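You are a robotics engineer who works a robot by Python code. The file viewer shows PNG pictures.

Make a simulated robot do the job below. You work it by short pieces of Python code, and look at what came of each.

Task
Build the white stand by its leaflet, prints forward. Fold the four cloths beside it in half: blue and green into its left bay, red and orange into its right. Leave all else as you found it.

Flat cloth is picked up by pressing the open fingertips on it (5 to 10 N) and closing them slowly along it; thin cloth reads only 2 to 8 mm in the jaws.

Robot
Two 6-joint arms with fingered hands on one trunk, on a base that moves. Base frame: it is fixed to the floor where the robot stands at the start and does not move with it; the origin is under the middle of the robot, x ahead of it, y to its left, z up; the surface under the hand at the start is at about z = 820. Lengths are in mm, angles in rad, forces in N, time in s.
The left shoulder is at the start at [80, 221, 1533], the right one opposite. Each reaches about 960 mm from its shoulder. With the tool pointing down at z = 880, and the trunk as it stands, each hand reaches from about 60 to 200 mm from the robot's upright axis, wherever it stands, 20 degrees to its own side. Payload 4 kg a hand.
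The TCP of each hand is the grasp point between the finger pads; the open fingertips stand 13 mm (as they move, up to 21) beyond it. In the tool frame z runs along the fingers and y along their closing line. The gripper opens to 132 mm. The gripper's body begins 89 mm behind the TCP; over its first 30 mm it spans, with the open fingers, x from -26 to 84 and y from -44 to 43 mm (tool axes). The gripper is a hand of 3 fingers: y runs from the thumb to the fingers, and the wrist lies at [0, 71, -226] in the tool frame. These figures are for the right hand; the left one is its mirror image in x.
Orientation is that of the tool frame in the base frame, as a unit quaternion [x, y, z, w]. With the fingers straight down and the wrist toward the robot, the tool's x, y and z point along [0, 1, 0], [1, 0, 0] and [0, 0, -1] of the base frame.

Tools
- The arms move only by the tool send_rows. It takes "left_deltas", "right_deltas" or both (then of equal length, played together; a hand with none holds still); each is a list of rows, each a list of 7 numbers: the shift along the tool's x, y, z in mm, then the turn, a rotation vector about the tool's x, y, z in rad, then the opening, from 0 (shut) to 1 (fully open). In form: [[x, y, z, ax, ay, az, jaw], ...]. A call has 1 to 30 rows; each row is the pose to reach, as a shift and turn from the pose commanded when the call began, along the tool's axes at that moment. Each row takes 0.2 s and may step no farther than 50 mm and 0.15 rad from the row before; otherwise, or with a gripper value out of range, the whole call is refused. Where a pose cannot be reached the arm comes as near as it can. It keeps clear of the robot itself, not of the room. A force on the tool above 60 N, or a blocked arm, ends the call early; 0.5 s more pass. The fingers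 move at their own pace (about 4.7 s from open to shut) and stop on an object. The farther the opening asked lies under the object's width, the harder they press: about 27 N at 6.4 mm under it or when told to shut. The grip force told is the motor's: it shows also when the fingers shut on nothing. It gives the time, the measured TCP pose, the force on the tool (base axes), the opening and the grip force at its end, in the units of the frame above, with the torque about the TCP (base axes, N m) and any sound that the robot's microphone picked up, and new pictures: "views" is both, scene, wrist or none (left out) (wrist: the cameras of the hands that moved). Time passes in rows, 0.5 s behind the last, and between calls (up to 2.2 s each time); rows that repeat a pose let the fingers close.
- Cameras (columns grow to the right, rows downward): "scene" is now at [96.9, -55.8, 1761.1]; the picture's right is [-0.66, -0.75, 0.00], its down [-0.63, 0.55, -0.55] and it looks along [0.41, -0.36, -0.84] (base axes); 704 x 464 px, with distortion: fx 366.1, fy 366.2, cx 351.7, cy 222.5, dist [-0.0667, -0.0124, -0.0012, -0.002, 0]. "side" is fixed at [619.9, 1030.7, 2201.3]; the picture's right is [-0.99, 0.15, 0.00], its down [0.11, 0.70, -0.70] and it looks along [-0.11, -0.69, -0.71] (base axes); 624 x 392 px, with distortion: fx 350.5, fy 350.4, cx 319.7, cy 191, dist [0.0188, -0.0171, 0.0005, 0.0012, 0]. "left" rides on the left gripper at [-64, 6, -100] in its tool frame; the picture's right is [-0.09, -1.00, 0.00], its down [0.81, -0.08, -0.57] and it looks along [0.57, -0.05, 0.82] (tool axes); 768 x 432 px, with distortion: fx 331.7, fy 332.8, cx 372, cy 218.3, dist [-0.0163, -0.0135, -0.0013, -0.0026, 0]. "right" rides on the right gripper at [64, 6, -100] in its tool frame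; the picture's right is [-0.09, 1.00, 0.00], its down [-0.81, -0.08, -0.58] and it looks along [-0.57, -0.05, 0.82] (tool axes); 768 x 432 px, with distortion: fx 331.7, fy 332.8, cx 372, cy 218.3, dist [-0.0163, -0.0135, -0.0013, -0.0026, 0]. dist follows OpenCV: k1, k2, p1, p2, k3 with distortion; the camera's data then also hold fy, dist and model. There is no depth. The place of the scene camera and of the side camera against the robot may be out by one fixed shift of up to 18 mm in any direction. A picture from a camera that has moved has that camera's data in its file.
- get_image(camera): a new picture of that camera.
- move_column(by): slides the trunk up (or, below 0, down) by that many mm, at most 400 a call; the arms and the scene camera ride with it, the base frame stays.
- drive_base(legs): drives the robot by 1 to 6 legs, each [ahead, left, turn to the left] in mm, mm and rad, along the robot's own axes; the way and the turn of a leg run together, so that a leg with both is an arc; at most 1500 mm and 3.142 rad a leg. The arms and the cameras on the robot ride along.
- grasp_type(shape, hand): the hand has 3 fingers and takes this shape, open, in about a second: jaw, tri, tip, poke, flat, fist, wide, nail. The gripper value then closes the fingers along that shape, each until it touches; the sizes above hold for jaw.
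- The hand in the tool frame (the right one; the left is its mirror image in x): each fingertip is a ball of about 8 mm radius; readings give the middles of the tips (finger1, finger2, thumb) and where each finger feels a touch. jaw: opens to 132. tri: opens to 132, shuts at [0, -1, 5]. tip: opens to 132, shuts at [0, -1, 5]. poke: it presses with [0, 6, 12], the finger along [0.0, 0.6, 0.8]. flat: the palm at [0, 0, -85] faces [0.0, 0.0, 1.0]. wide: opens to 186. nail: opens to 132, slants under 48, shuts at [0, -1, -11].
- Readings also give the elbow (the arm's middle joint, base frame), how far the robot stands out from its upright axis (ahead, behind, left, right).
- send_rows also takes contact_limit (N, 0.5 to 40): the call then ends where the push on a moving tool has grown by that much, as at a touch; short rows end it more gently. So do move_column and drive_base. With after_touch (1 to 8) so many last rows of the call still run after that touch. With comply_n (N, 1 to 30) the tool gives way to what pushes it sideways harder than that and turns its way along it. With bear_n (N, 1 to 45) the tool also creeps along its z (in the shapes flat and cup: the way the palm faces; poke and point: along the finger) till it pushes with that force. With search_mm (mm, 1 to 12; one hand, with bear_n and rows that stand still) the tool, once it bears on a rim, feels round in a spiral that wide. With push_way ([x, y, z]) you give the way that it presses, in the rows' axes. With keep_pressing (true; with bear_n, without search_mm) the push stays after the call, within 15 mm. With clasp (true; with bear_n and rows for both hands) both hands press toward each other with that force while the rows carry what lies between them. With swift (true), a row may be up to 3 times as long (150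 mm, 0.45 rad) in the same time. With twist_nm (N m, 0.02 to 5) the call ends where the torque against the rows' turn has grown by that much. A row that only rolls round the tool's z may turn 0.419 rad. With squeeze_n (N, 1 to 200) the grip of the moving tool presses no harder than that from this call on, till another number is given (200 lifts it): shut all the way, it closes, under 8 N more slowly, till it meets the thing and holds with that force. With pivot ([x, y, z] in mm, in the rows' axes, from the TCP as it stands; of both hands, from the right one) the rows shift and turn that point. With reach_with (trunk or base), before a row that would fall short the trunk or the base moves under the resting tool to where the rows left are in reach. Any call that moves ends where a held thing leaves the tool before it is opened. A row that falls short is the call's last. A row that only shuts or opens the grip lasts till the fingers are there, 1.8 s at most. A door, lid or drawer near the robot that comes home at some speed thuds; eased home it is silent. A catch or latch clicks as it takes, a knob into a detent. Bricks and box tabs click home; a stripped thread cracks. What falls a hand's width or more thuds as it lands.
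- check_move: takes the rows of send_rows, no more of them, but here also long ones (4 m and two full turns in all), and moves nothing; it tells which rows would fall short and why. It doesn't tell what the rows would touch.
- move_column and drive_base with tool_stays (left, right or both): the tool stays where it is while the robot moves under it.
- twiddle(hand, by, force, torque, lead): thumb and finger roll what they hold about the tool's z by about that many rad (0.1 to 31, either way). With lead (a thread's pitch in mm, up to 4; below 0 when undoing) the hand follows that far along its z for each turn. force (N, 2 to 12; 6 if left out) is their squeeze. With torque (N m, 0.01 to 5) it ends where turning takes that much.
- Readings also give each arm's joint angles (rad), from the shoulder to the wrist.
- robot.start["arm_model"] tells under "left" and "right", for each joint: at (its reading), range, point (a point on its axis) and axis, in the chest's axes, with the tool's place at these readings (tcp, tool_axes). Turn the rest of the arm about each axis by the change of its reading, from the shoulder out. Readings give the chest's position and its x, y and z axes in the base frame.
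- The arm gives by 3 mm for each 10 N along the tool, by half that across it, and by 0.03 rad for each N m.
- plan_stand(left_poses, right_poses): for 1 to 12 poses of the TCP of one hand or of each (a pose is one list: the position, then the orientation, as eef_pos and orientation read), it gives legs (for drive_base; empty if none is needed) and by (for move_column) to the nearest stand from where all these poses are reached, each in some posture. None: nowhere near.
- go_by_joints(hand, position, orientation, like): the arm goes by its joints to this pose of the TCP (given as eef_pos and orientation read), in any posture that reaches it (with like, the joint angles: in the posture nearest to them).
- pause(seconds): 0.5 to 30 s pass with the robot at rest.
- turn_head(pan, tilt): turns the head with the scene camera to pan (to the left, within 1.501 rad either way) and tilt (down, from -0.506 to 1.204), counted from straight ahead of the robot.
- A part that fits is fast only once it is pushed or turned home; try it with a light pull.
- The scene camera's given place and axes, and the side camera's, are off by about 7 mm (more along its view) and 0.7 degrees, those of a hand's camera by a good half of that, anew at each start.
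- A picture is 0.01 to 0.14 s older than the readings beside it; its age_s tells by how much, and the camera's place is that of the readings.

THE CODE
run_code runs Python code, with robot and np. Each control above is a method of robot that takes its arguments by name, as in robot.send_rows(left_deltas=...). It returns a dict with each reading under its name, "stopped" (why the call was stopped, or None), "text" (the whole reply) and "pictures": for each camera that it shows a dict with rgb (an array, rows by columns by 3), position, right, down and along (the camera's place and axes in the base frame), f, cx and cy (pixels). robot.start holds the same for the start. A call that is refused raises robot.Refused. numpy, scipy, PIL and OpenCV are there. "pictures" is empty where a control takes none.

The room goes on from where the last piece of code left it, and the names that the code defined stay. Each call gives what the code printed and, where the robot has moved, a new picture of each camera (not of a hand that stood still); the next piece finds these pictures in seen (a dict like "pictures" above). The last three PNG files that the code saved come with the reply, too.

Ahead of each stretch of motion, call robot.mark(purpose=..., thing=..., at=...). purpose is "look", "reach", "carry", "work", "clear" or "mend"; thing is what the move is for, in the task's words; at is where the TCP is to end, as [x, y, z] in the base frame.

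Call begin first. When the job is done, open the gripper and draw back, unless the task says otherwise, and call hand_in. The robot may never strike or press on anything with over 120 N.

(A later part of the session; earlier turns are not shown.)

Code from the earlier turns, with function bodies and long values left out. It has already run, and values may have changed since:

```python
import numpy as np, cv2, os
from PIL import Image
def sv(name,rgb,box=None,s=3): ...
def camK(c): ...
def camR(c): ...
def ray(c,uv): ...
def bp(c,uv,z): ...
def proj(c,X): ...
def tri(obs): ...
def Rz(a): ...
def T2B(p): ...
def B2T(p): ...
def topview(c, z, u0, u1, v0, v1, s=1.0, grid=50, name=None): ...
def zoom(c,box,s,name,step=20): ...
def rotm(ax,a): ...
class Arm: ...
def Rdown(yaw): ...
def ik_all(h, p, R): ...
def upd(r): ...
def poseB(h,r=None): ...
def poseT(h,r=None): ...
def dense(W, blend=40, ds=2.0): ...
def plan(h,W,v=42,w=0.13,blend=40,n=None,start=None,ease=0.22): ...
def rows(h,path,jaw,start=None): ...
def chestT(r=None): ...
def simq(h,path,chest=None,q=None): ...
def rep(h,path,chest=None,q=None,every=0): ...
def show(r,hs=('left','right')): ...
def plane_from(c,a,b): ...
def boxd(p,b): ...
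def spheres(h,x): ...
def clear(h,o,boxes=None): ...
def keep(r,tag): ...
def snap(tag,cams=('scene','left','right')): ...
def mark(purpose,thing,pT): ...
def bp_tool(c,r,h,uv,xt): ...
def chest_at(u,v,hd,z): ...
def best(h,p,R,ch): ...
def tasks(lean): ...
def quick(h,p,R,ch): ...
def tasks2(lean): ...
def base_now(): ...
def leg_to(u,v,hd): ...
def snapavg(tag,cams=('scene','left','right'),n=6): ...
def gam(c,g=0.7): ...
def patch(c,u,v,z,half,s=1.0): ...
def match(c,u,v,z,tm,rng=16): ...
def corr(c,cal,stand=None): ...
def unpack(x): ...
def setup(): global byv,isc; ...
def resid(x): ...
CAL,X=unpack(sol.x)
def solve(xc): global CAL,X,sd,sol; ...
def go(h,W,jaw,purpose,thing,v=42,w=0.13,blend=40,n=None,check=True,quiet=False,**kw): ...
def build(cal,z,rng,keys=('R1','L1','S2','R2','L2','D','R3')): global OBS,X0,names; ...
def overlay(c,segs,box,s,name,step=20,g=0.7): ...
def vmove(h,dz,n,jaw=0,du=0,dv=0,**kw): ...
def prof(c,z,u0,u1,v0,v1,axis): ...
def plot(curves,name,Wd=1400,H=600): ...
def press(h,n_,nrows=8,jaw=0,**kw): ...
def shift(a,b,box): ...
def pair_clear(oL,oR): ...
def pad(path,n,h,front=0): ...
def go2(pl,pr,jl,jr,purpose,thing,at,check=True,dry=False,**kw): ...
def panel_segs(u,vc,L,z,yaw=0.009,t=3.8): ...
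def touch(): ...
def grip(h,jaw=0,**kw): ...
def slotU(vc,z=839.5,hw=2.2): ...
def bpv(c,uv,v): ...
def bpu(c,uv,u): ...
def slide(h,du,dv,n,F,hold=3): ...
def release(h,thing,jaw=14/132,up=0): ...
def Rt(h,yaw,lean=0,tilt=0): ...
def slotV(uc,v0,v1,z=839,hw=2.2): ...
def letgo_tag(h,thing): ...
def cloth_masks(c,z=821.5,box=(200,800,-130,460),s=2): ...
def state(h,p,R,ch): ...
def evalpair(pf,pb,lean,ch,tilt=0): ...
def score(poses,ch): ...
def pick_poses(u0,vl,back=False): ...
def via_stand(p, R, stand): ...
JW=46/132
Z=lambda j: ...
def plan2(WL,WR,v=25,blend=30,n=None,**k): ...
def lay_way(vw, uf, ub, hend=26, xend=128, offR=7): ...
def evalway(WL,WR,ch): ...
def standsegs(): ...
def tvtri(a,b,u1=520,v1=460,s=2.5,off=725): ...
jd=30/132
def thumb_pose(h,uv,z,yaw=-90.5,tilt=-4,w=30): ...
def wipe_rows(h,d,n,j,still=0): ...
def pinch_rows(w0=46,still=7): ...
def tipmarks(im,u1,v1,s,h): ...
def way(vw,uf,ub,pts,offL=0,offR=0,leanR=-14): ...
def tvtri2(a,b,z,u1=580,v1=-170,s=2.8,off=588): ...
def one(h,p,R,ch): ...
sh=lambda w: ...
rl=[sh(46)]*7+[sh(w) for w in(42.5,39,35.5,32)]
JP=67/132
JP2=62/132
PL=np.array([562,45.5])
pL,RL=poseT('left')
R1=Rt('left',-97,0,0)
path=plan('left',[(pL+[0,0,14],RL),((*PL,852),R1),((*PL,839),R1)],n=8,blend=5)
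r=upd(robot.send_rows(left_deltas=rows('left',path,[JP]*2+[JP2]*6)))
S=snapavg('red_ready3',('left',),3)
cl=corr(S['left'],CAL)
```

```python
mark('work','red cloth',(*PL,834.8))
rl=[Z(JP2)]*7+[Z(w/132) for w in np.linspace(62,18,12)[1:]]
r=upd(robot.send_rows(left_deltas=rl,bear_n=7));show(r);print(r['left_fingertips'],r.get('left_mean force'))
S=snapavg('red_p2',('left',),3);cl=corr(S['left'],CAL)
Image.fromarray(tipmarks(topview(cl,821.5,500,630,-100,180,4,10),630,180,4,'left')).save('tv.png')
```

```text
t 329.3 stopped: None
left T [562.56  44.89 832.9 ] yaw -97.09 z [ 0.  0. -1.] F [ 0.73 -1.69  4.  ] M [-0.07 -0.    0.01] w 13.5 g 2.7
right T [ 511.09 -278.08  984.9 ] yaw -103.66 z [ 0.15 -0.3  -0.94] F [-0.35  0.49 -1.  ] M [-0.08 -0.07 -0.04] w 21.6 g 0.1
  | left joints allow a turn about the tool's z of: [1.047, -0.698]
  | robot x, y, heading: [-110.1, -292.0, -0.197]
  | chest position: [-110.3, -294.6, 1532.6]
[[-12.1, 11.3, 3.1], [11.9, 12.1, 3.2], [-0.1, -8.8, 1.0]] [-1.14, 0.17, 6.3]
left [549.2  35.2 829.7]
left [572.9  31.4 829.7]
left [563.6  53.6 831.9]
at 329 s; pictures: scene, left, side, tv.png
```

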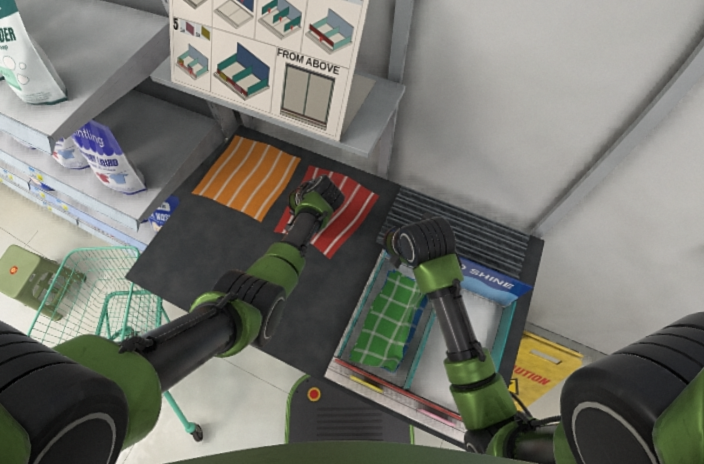

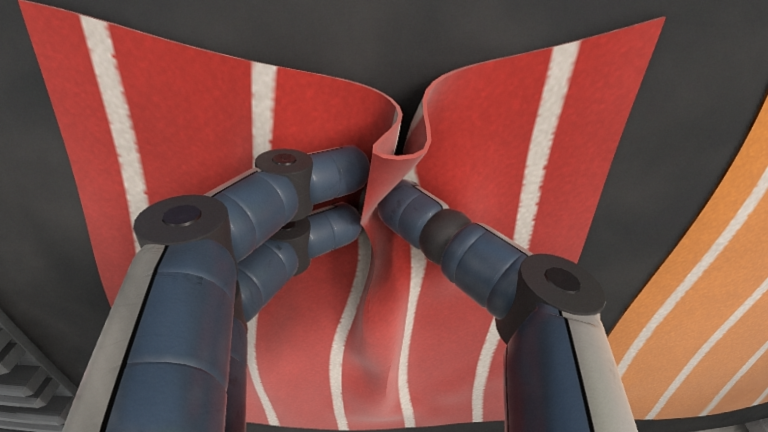

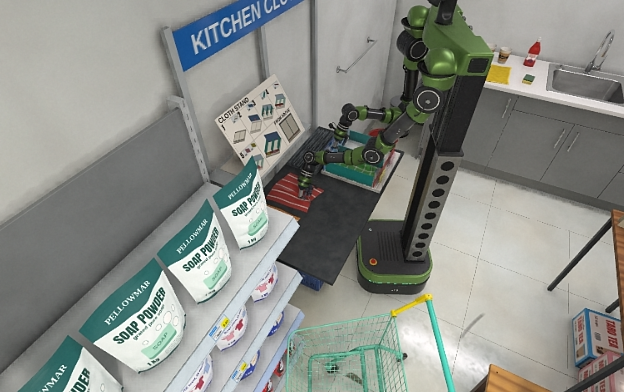

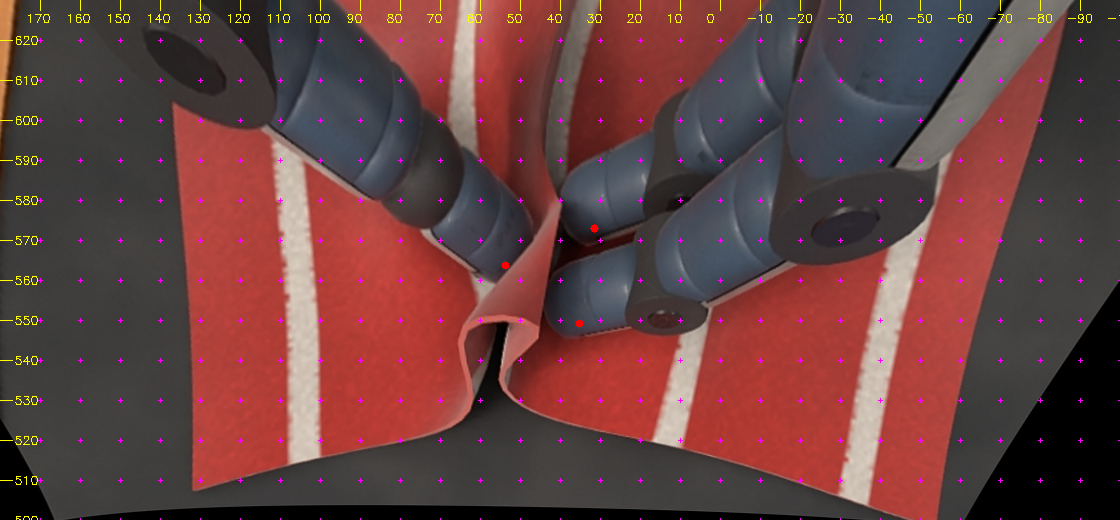

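```python
r=upd(robot.send_rows(left_deltas=[Z(0)]*2));show(r)
pL,RL=poseT('left');R1=Rt('left',-92,0,0)
WL=[(pL+[-3,0,13],RL),((316,36,846),R1)]
pl=plan('left',WL,v=17,blend=8)
o=rep('left',pl);res=clear('left',o)
rl=rows('left',pl,0);c=robot.check_move(left_deltas=rl);assert c['text'].startswith('every row')
mark('carry','red cloth',WL[-1][0])
r=upd(robot.send_rows(left_deltas=rl));show(r)
S=snapavg('red_pulled',('left','scene'),3);cl=corr(S['left'],CAL);cs=corr(S['scene'],CAL)
Image.fromarray(np.hstack([topview(c,821.5,240,560,-120,190,2.4,50) for c in(cs,cl)])).save('tv.png')
```

```text
t 330.1 stopped: None
left T [562.09  45.03 832.2 ] yaw -96.94 z [-0.    0.01 -1.  ] F [-0.03 -2.    2.6 ] M [-0.04 -0.01 -0.01] w 10.8 g 27.4
right T [ 511.17 -278.02  984.8 ] yaw -103.66 z [ 0.15 -0.3  -0.94] F [-0.4   0.21 -0.8 ] M [-0.03 -0.07 -0.02] w 21.6 g 0.0
  | left joints allow a turn about the tool's z of: [1.047, -0.698]
  | robot x, y, heading: [-110.1, -292.0, -0.197]
  | chest position: [-110.1, -294.7, 1532.6]
left 20 rows; err 0.0000 min margins [1.52 0.85 0.81 2.11 0.66 1.38] max dq 0.07551698796268869 end q [-0.3  -0.3   1.71 -0.71 -1.34 -1.6 ]
left clearance {'leafshelf': (57, 2, 12), 'leaf1': (102, 2, 12), 'header': (118, 0, 12)}
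t 334.5 stopped: None
left T [315.97  36.63 844.9 ] yaw -91.83 z [ 0.  0. -1.] F [-0.2  0.1 -0.3] M [-0.01 -0.03 -0.02] w 10.3 g 27.0
right T [ 510.92 -277.33  984.8 ] yaw -103.66 z [ 0.15 -0.3  -0.94] F [-0.06  0.08 -1.  ] M [-0.02 -0.03 -0.03] w 21.6 g 0.1
  | left joints allow a turn about the tool's z of: [1.047, -1.222]
  | robot x, y, heading: [-110.1, -292.0, -0.197]
  | chest position: [-110.9, -293.5, 1532.6]
at 335 s; pictures: scene, left, side, tv.png
```

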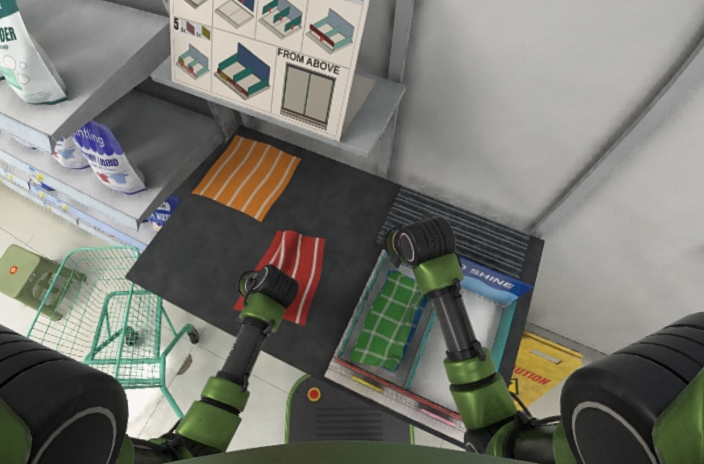

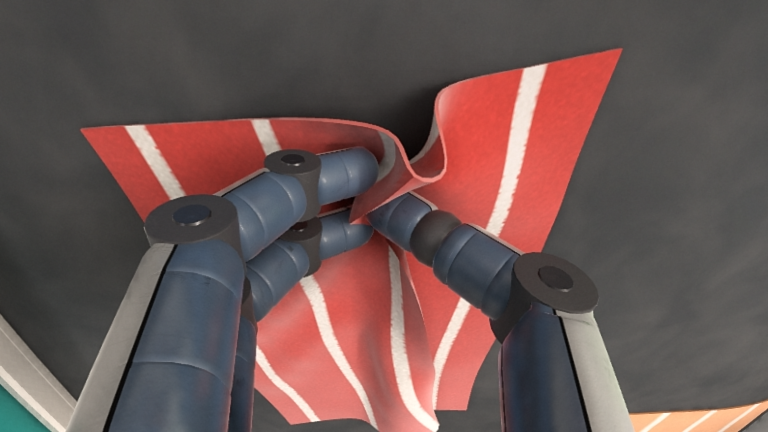

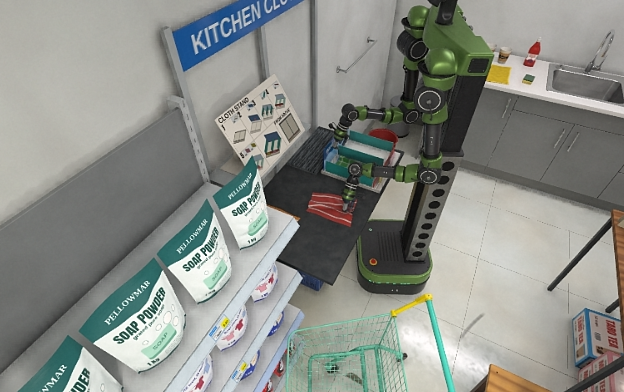

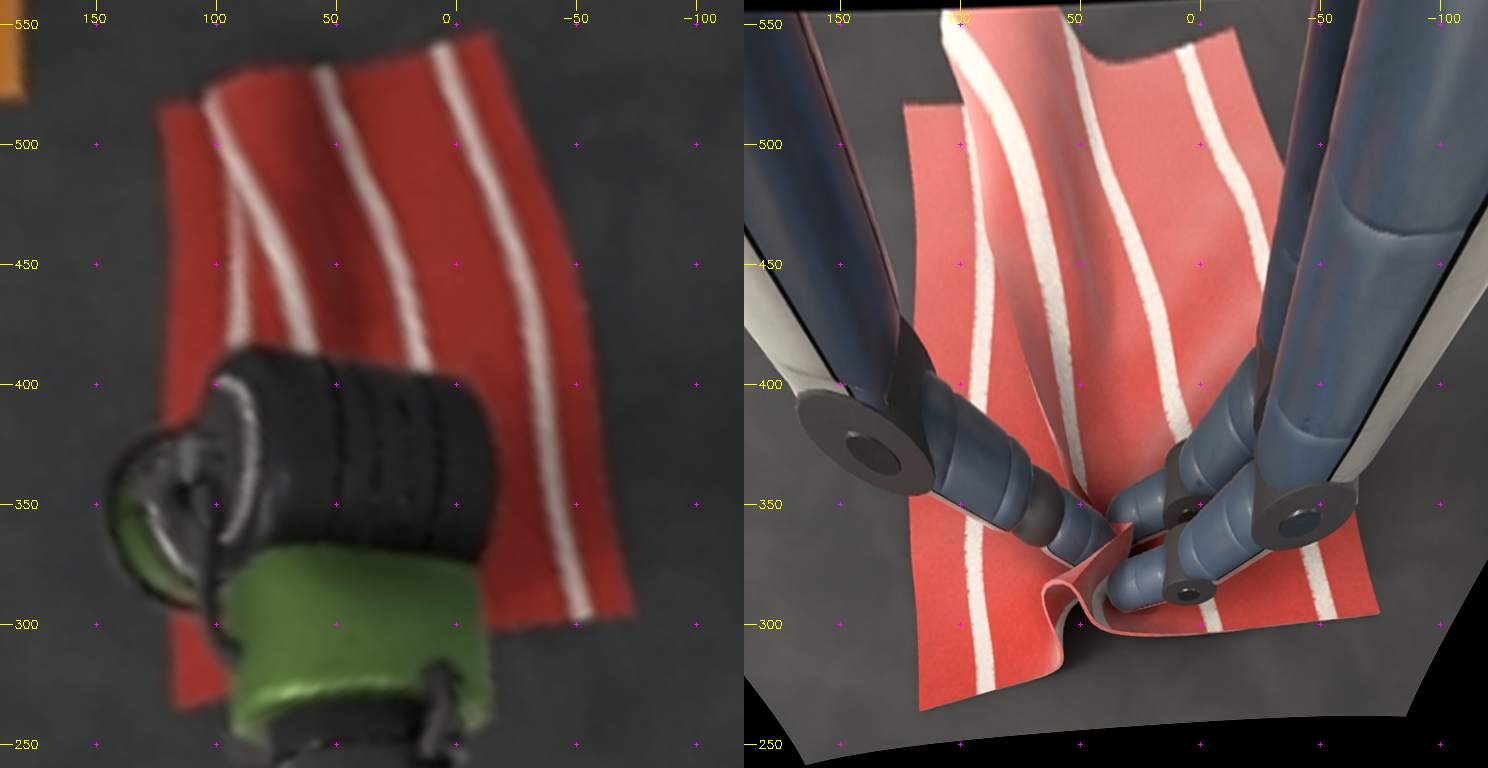

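```python
def tv3(obs,z,u1,v1,s):
    O=[(c,proj(c,T2B(np.array([[u1-b[1]/s,v1-b[0]/s,z]])))[0]) for c,b in obs];X,e=tri(O);return B2T(X).round(1),np.round(e,1)
print(tv3([(cs,(208,92)),(cl,(950-744,25))],821.5,560,190,2.4),tv3([(cs,(322,66)),(cl,(1066-744,20))],821.5,560,190,2.4))
WR=[((495,-150,985),Rt('right',-98,-8,-8)),((482,55,925),Rt('right',-82,0,0)),((478,72,905),Rt('right',-80,0,0))]
pr=plan('right',WR,v=32,blend=35)
go2([poseT('left')],pr,0,JW,'reach','red cloth',WR[-1][0],dry=True)
```

```text
(array([516.8,  97.1, 835.1]), array([1., 1.])) (array([529.3,  53.5, 830.3]), array([0.6, 0.6]))
left 15 rows; err 0.0000 min margins [1.57 0.85 0.86 2.15 0.67 1.41] max dq 0.0 end q [-0.3  -0.3   1.71 -0.71 -1.33 -1.59]
right 15 rows; err 0.0000 min margins [1.21 0.93 0.49 2.35 0.62 0.4 ] max dq 0.13755274547587337 end q [-0.66  0.45  0.99  0.51 -0.92  2.29]
left clearance {}
right clearance {'leafshelf': (58, 12, 12), 'leaf1': (98, 11, 12), 'header': (40, 0, 19)}
between arms 70
at 335 s; pictures: scene, side
```

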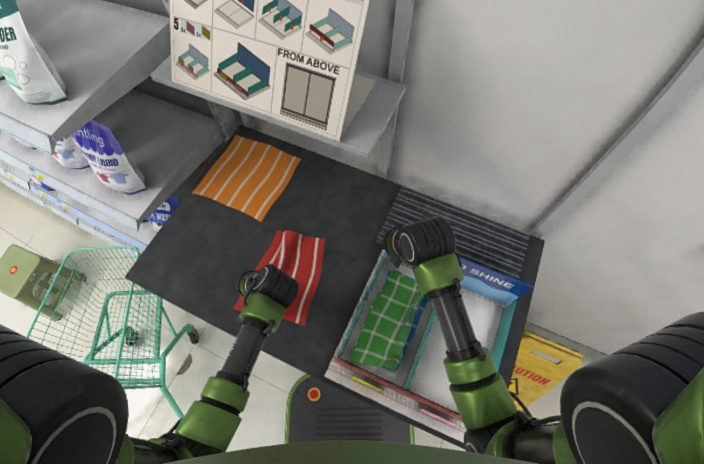

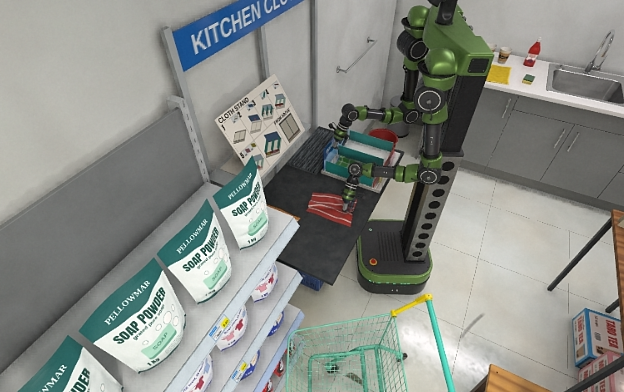

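```python
rr=rows('right',pr,JW);mark('reach','red cloth',WR[-1][0])
r=upd(robot.send_rows(right_deltas=rr));show(r)
S=snapavg('red_over',('left','right'),4);cl=corr(S['left'],CAL);cr=corr(S['right'],CAL)
Image.fromarray(np.hstack([topview(c,821.5,330,570,-80,150,3.2,20) for c in(cl,cr)])).save('tv.png')
zoom(gam(cr,0.7),(220,40,520,340),3.5,'z1.png',20);
```

```text
t 338.8 stopped: None
left T [315.36  37.3  844.7 ] yaw -91.83 z [ 0.  0. -1.] F [-0.28  0.04 -0.2 ] M [-0.   -0.05 -0.03] w 10.3 g 26.6
right T [477.92  71.42 904.5 ] yaw -80.26 z [-0. -0. -1.] F [ 0.54  0.27 -0.4 ] M [-0.01  0.09  0.  ] w 45.4 g 0.1
  | right joints allow a turn about the tool's z of: [0.349, -1.047]
  | robot x, y, heading: [-110.1, -292.0, -0.197]
  | chest position: [-109.5, -292.6, 1532.6]
at 339 s; pictures: scene, right, side, tv.png, z1.png
```

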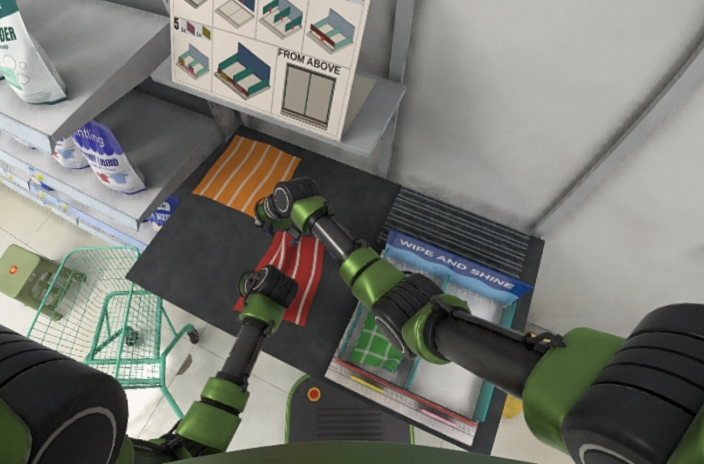

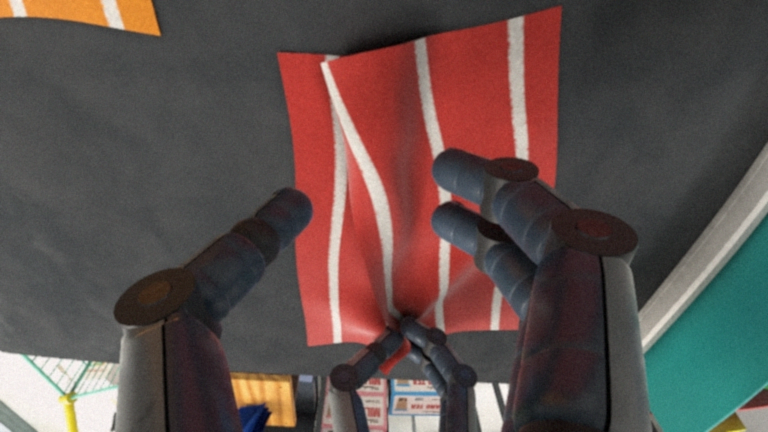

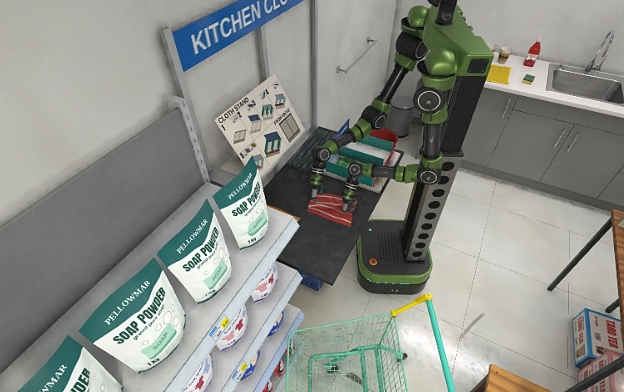

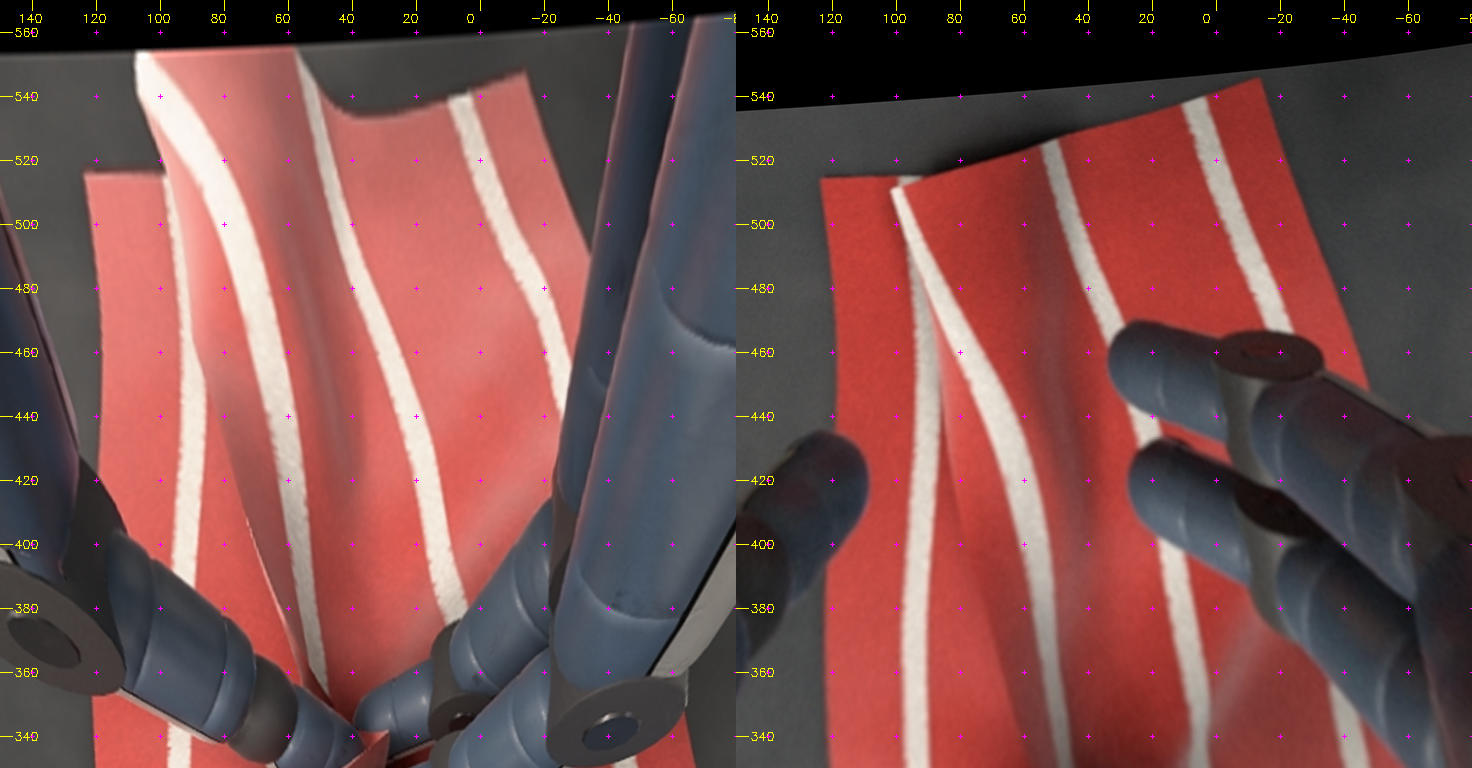

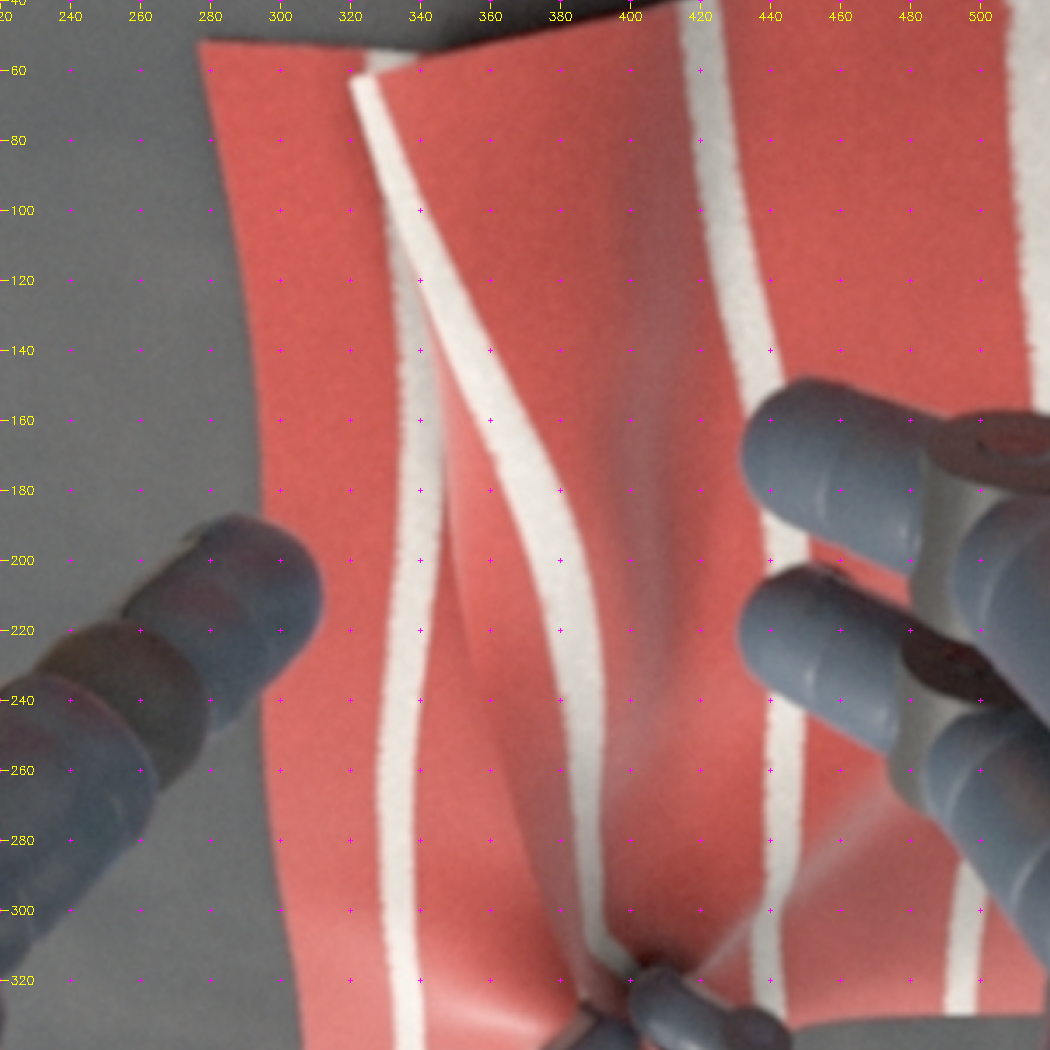

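```python
def finger_pose(h,uv,z,yaw,tilt=5,w=30):
    R=Rt(h,yaw,0,tilt);t=np.array([0,w/2+8,5.0])
    return np.array([uv[0],uv[1],z+8])-R@t,R
p_,R_=finger_pose('right',(458,103),825,-86)
WR=[(p_+[0,0,32],R_),(p_,R_)]
pr=plan('right',WR,v=14,blend=12)
o=rep('right',pr);clear('right',o);print(pair_clear(rep('left',[poseT('left')]*len(pr)),o),p_)
rr=rows('right',pr,jd);c=robot.check_move(right_deltas=rr);assert c['text'].startswith('every row'),c['text']
mark('mend','red cloth',p_)
r=upd(robot.send_rows(right_deltas=rr));show(r)
```

```text
right 9 rows; err 0.0345 min margins [1.14 1.44 0.25 1.98 1.1  0.7 ] max dq 0.15956570790122654 end q [-0.73  0.68  0.38  0.77 -0.45  2.08]
right clearance {'leafshelf': (65, 0, 12), 'leaf1': (108, 0, 12)}
left 9 rows; err 0.0000 min margins [1.57 0.85 0.85 2.15 0.67 1.41] max dq 0.0 end q [-0.3  -0.3   1.71 -0.71 -1.33 -1.59]
34.96538959964927 [456.43 125.42 839.99]
t 341.0 stopped: None
left T [315.28  37.24 844.8 ] yaw -91.83 z [ 0. -0. -1.] F [-0.2  0.1 -0.2] M [-0.01 -0.04 -0.03] w 10.3 g 27.1
right T [456.41 124.88 843.  ] yaw -85.62 z [-0.    0.09 -1.  ] F [ 0.74  0.17 -0.1 ] M [0.   0.14 0.03] w 30.8 g 0.1
  | right joints allow a turn about the tool's z of: [0.0, 0.0]
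  | robot x, y, heading: [-110.1, -292.0, -0.197]
  | chest position: [-109.4, -292.4, 1532.6]
at 341 s; pictures: scene, right, side
```

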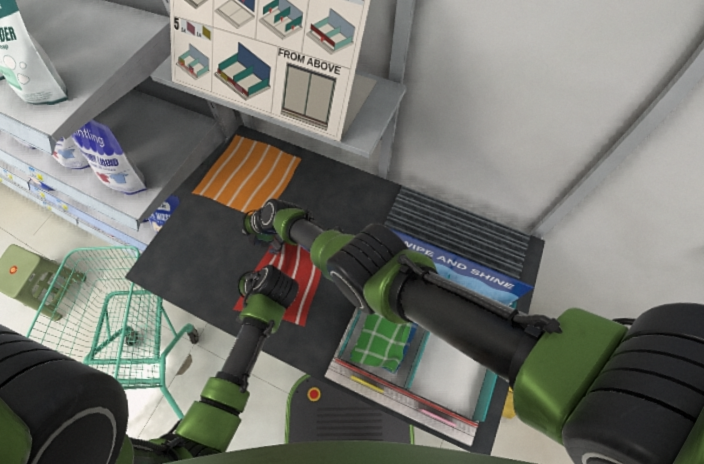

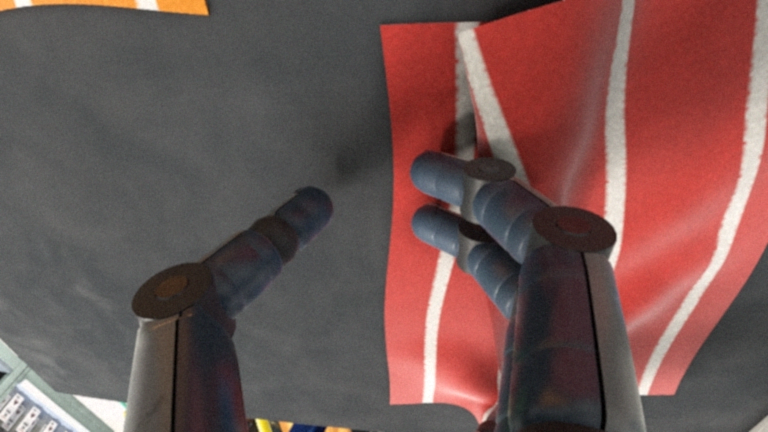

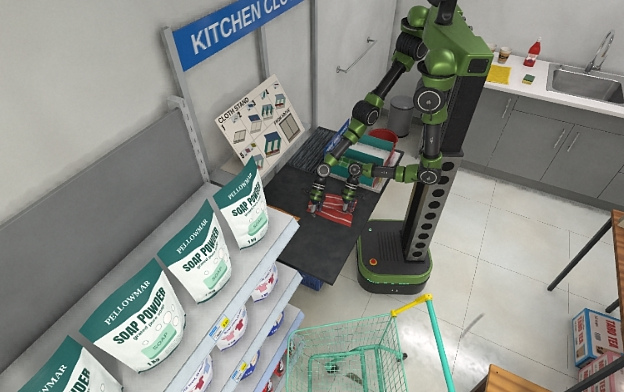

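```python
for v in(-240,-220,-200):
    ch=chest_at(85,v,25,1532.6)
    print(v,one('right',(444,160,833),Rt('right',-80,0,5),ch),one('left',(316,37,845),Rt('left',-92,0,0),ch),evalway([((300,20,985),Rt('left',-90.5,8,0))],[((465,20,985),Rt('right',-90.5,-10,0))],ch).round(2))
mark('mend','red cloth',poseT('right')[0])
r=upd(robot.drive_base(legs=[leg_to(85,-215,25)],tool_stays='both'));show(r);print(base_now())
```

```text
-240 (np.float64(-0.52), 129) (np.float64(0.52), 246) [  0.27   0.39  47.29  90.9  110.66]
-220 (np.float64(0.32), 129) (np.float64(0.47), 246) [  0.2    0.42  47.29  90.9  114.18]
-200 (np.float64(0.45), 129) (np.float64(0.42), 246) [  0.14   0.44  45.42  90.9  114.55]
t 343.6 stopped: None
left T [314.62  34.91 844.9 ] yaw -92.05 z [ 0.  0. -1.] F [-0.51  0.37 -0.6 ] M [-0.01 -0.09 -0.04] w 10.3 g 26.9
right T [456.1  121.56 843.8 ] yaw -85.95 z [-0.01  0.09 -1.  ] F [ 0.73  0.53 -0.7 ] M [-0.06  0.14  0.01] w 30.8 g 0.1
  | robot x, y, heading: [-59.2, -226.2, -0.186]
  | chest position: [-59.2, -225.8, 1532.6]
(np.float64(84.99383880199082), np.float64(-217.8236152617553), 0.442)
at 344 s; pictures: scene, side
```

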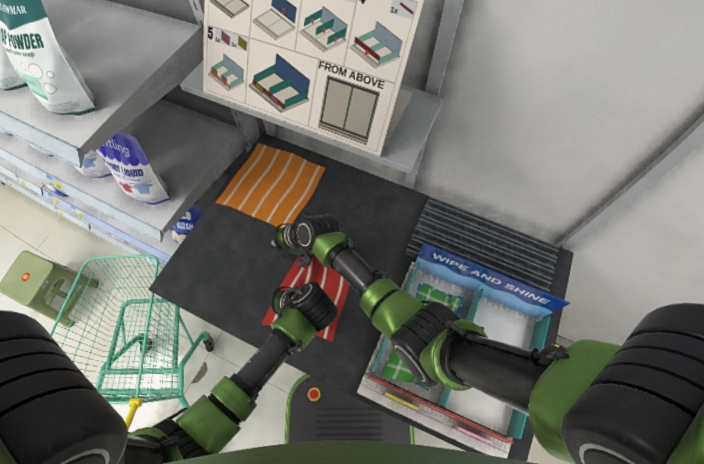

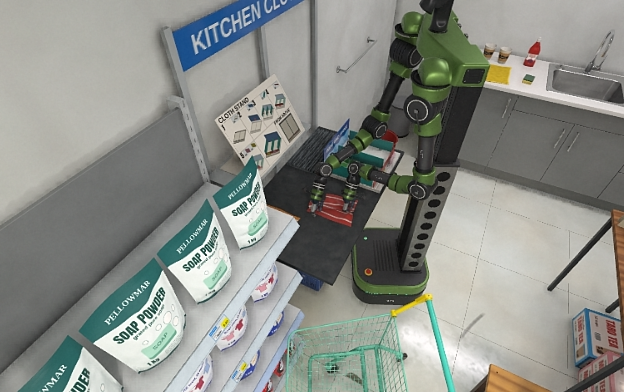

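```python
pR,RR=poseT('right');d0=np.array([0,2.5,-4.]);d=np.array([-12,38,0.])
rr=[[*map(float,RR.T@d0),0,0,0,jd]]*8+[[*map(float,RR.T@(d0+d*(i+1)/20)),0,0,0,jd] for i in range(20)]
mark('mend','red cloth',pR+d0+d+[0,0,-3])
r=upd(robot.send_rows(right_deltas=rr,bear_n=5));show(r)
S=snapavg('red_w1',('left','right'),4);cl=corr(S['left'],CAL);cr=corr(S['right'],CAL)
Image.fromarray(np.hstack([topview(c,821.5,330,570,-60,170,3.2,20) for c in(cl,cr)])).save('tv.png')
```

```text
t 349.8 stopped: None
left T [314.35  35.45 844.8 ] yaw -92.08 z [ 0. -0. -1.] F [-0.2  0.1 -0.5] M [ 0.02 -0.04 -0.01] w 10.3 g 26.9
right T [444.38 162.73 836.2 ] yaw -85.95 z [-0.    0.09 -1.  ] F [ 1.15 -1.76  2.6 ] M [-0.04  0.07  0.04] w 30.5 g 0.0
  | right joints allow a turn about the tool's z of: [0.175, -0.698]
  | robot x, y, heading: [-59.3, -226.2, -0.186]
  | chest position: [-59.0, -224.8, 1532.6]
at 350 s; pictures: scene, right, side, tv.png
```

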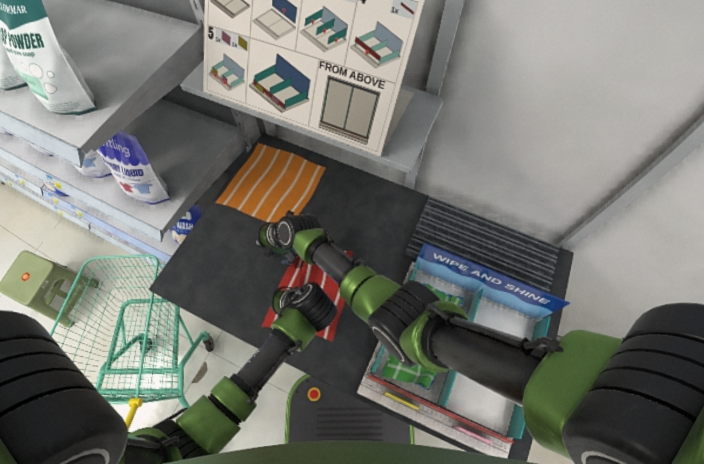

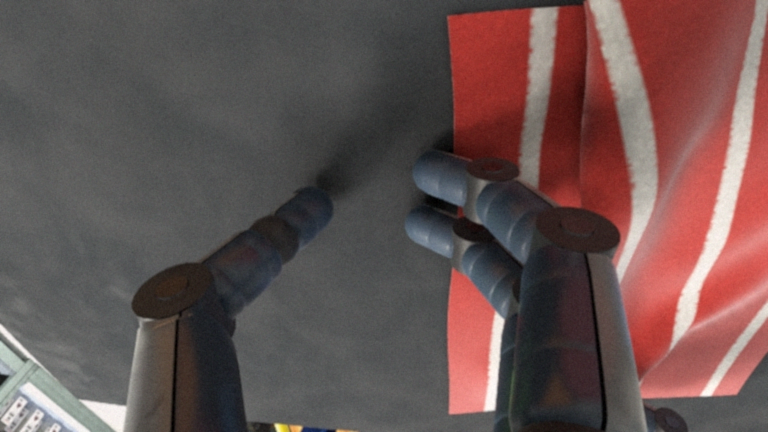

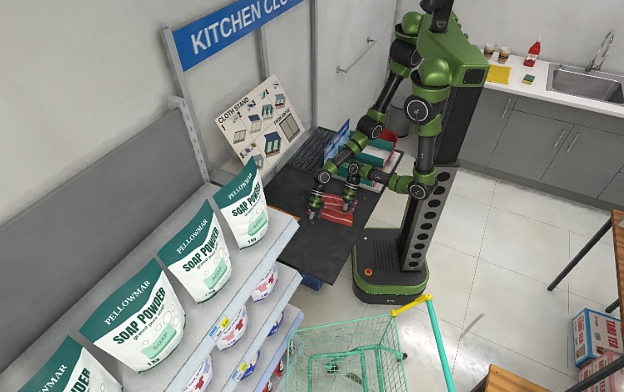

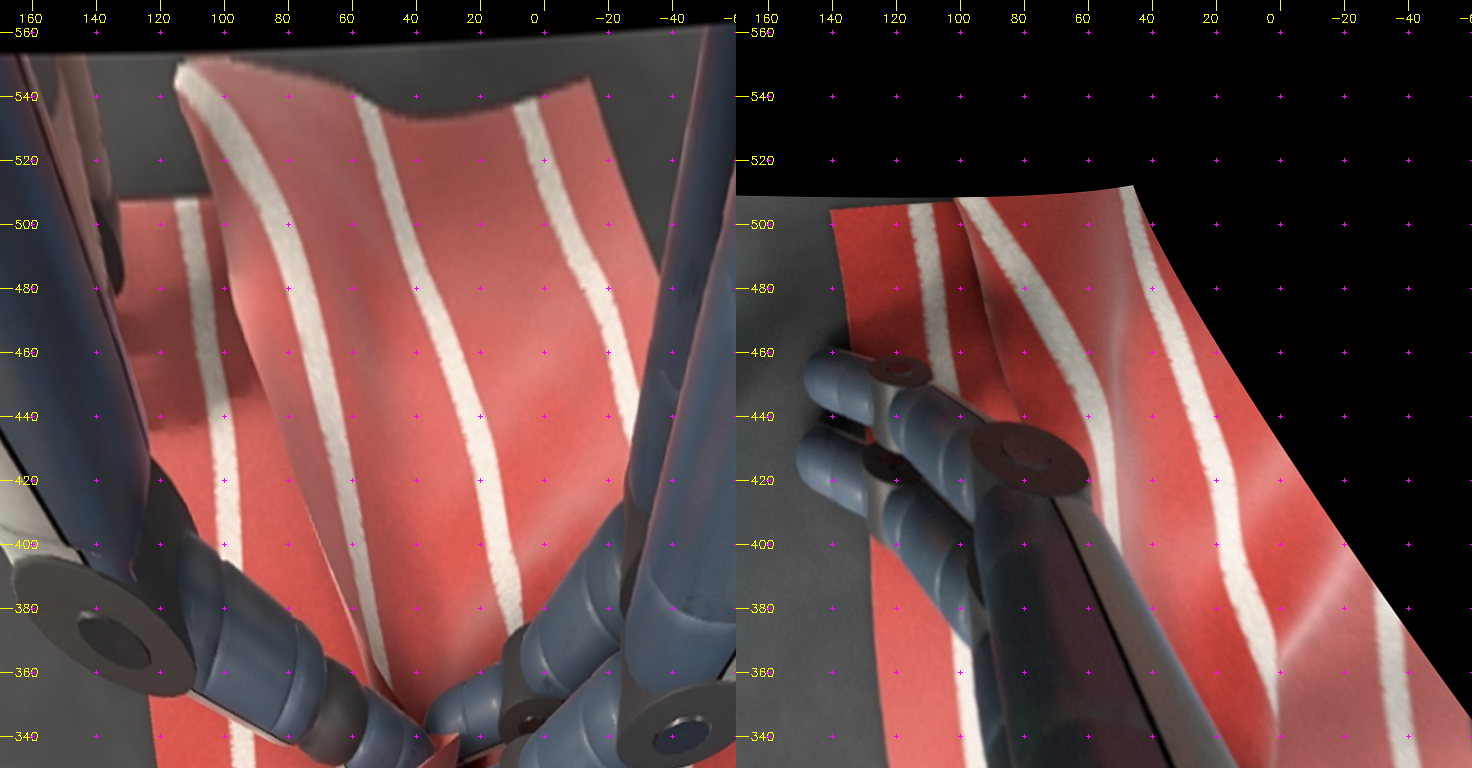

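```python
pR,RR=poseT('right')
p_,R_=thumb_pose('right',(470,4),827.5,yaw=-92,tilt=-5)
WR=[(pR+[0,0,34],RR),(p_+[0,8,30],R_),(p_,R_)]
pr=plan('right',WR,v=24,blend=14)
o=rep('right',pr);clear('right',o);print(pair_clear(rep('left',[poseT('left')]*len(pr)),o),p_)
rr=rows('right',pr,jd);c=robot.check_move(right_deltas=rr);assert c['text'].startswith('every row'),c['text']
mark('mend','red cloth',p_)
r=upd(robot.send_rows(right_deltas=rr));show(r)
```

```text
right 13 rows; err 0.0001 min margins [1.15 1.18 0.78 2.25 1.01 0.53] max dq 0.11368283468589602 end q [-0.52  0.03  1.39  0.4  -0.93  2.41]
right clearance {'leafshelf': (96, 9, 12), 'leaf1': (140, 9, 12), 'header': (114, 12, 12)}
left 13 rows; err 0.0000 min margins [1.23 0.85 0.86 2.17 0.46 1.66] max dq 0.0 end q [-0.64 -0.3   1.71 -0.69 -1.55 -1.34]
8.830706751112714 [469.2  -19.05 841.53]
t 353.4 stopped: None
left T [314.52  35.21 844.8 ] yaw -92.08 z [ 0.  0. -1.] F [-0.14  0.02 -0.4 ] M [ 0.02 -0.03 -0.01] w 10.3 g 27.2
right T [469.51 -18.6  839.5 ] yaw -91.96 z [-0.01 -0.08 -1.  ] F [ 0.85  0.37 -0.1 ] M [-0.04  0.13  0.03] w 31.3 g 0.0
  | right joints allow a turn about the tool's z of: [0.349, -3.665]
  | robot x, y, heading: [-59.2, -226.2, -0.186]
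  | chest position: [-59.1, -225.3, 1532.6]
at 353 s; pictures: scene, right, side
```

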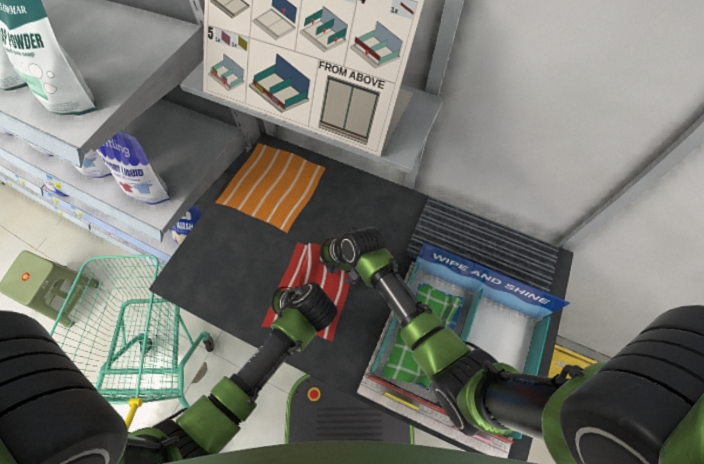

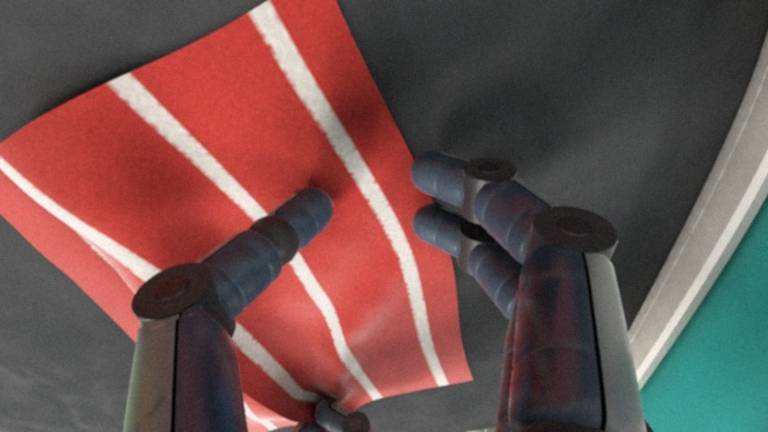

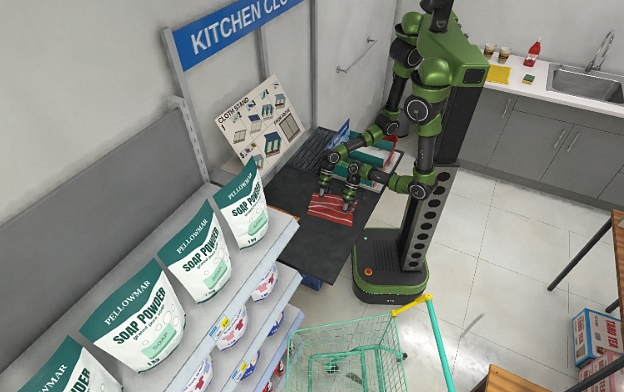

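```python
pR,RR=poseT('right');piv=np.array([315,28.]);t0=np.array([470,4.5])
def arc(a):
    c,s=np.cos(a),np.sin(a);q=piv+np.array([[c,-s],[s,c]])@(t0-piv)-t0;return np.array([q[0],q[1],0])
A=np.radians(-np.linspace(0,18,24)[1:])
path=[(pR+arc(a)-[0,0,3],RR) for a in np.radians(-np.linspace(0,34,12))]
oR=rep('right',path);oL=rep('left',[poseT('left')]*len(path));clear('right',oR)
pcs=[round(pair_clear([a],[b])) for a,b in zip(oL,oR)];print(pcs)
assert min(pcs)>15
rr=[Z(jd)]*7+[[*map(float,RR.T@arc(a)),0,0,0,jd] for a in A]
mark('mend','red cloth',pR+arc(A[-1])-[0,0,3])
r=upd(robot.send_rows(right_deltas=rr,bear_n=4.5));show(r)
S=snapavg('red_w2',('left','right'),4);cl=corr(S['left'],CAL);cr=corr(S['right'],CAL)
Image.fromarray(np.hstack([topview(c,821.5,320,560,-130,150,2.7,20) for c in(cl,cr)])).save('tv.png')
```

```text
right 12 rows; err 0.0000 min margins [1.35 0.95 0.95 2.42 1.06 0.61] max dq 0.024171488854371592 end q [-0.47 -0.21  1.62  0.44 -0.94  2.34]
left 12 rows; err 0.0000 min margins [1.23 0.85 0.86 2.17 0.46 1.66] max dq 0.0 end q [-0.64 -0.3   1.71 -0.69 -1.55 -1.34]
right clearance {'leafshelf': (112, 0, 12), 'header': (85, 11, 16)}
[51, 52, 53, 53, 54, 54, 55, 55, 56, 56, 56, 55]
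t 359.7 stopped: None
left T [314.46  35.29 844.8 ] yaw -92.08 z [ 0.  0. -1.] F [-0.24 -0.18 -0.6 ] M [ 0.05 -0.05 -0.02] w 10.3 g 27.4
right T [455.75 -62.45 836.8 ] yaw -91.98 z [-0.   -0.07 -1.  ] F [1.88 3.71 5.  ] M [ 0.12  0.14 -0.04] w 31.1 g 0.0
  | right joints allow a turn about the tool's z of: [0.349, -2.094]
  | robot x, y, heading: [-59.2, -226.2, -0.186]
  | chest position: [-59.5, -225.0, 1532.7]
at 360 s; pictures: scene, right, side, tv.png
```

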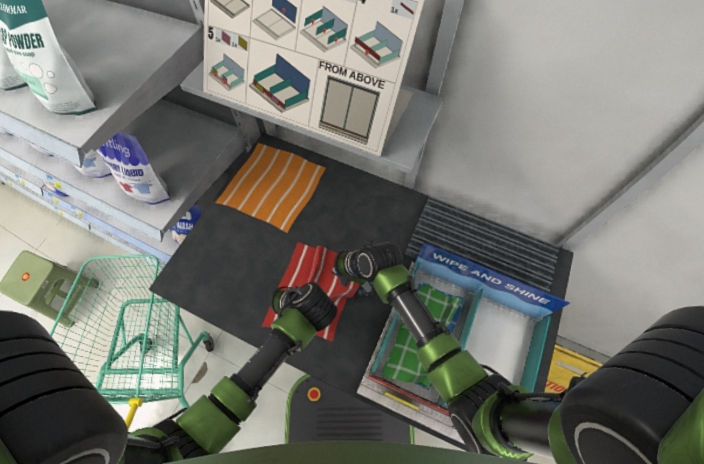

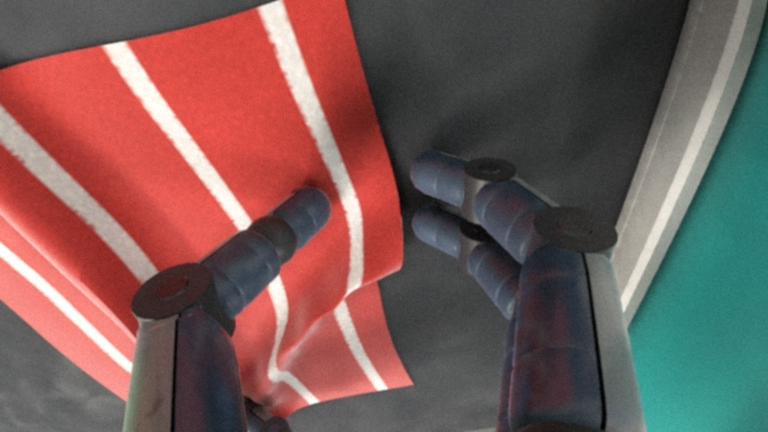

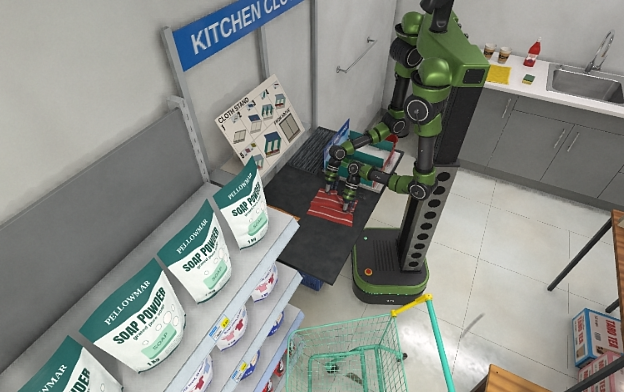

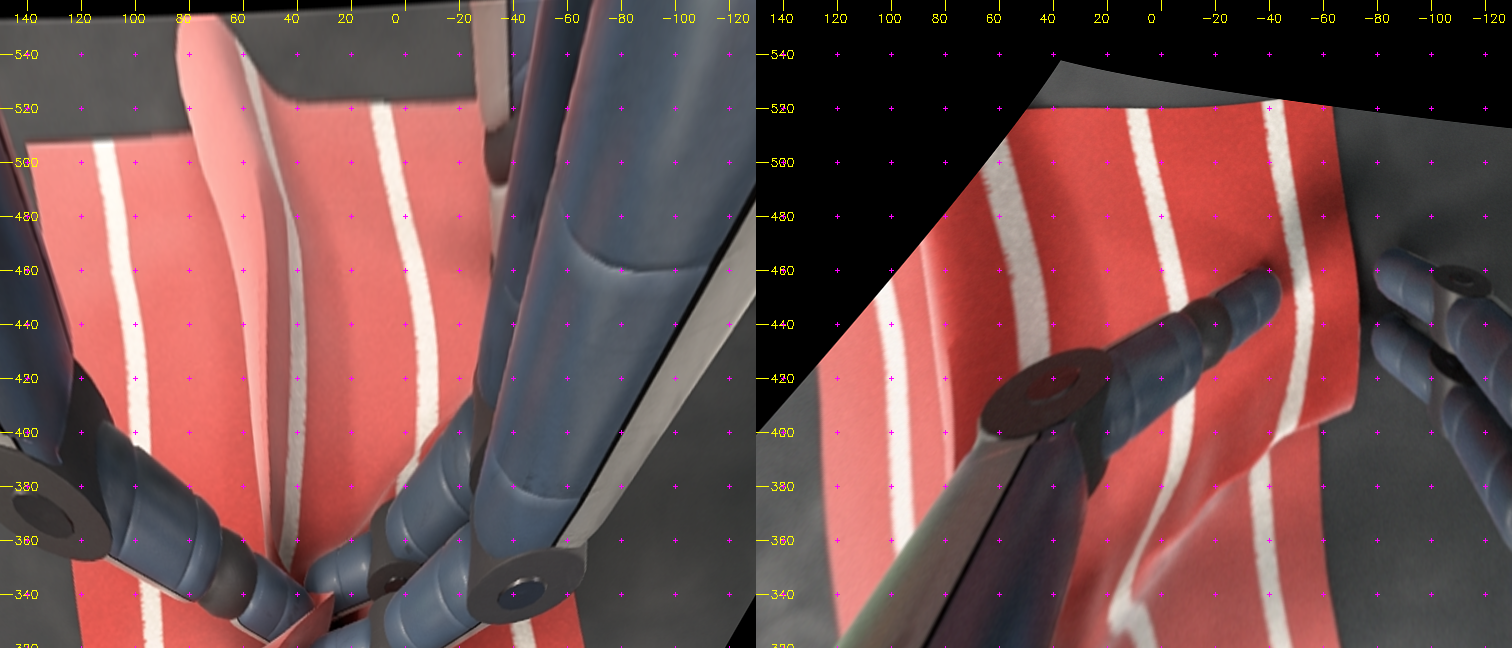

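```python
mark('mend','red cloth',poseT('right')[0]+[-10,-36,0])
r=upd(robot.send_rows(right_deltas=wipe_rows('right',(-10,-36,0),17,jd),bear_n=4.5));show(r)
S=snapavg('red_w3',('left','scene'),4);cl=corr(S['left'],CAL);cs=corr(S['scene'],CAL)
Image.fromarray(np.hstack([topview(c,821.5,320,560,-130,150,2.7,20) for c in(cl,cs)])).save('tv.png')
```

```text
t 363.6 stopped: None
left T [314.64  35.05 844.8 ] yaw -92.08 z [ 0.  0. -1.] F [ 0.19 -0.6  -1.  ] M [ 0.04 -0.06 -0.02] w 10.3 g 26.8
right T [444.81 -99.81 836.5 ] yaw -91.98 z [-0.   -0.08 -1.  ] F [1.39 3.36 3.4 ] M [ 0.04  0.04 -0.02] w 31.3 g 0.0
  | right joints allow a turn about the tool's z of: [0.349, -1.92]
  | robot x, y, heading: [-59.2, -226.2, -0.186]
  | chest position: [-59.6, -225.3, 1532.7]
at 364 s; pictures: scene, right, side, tv.png
```

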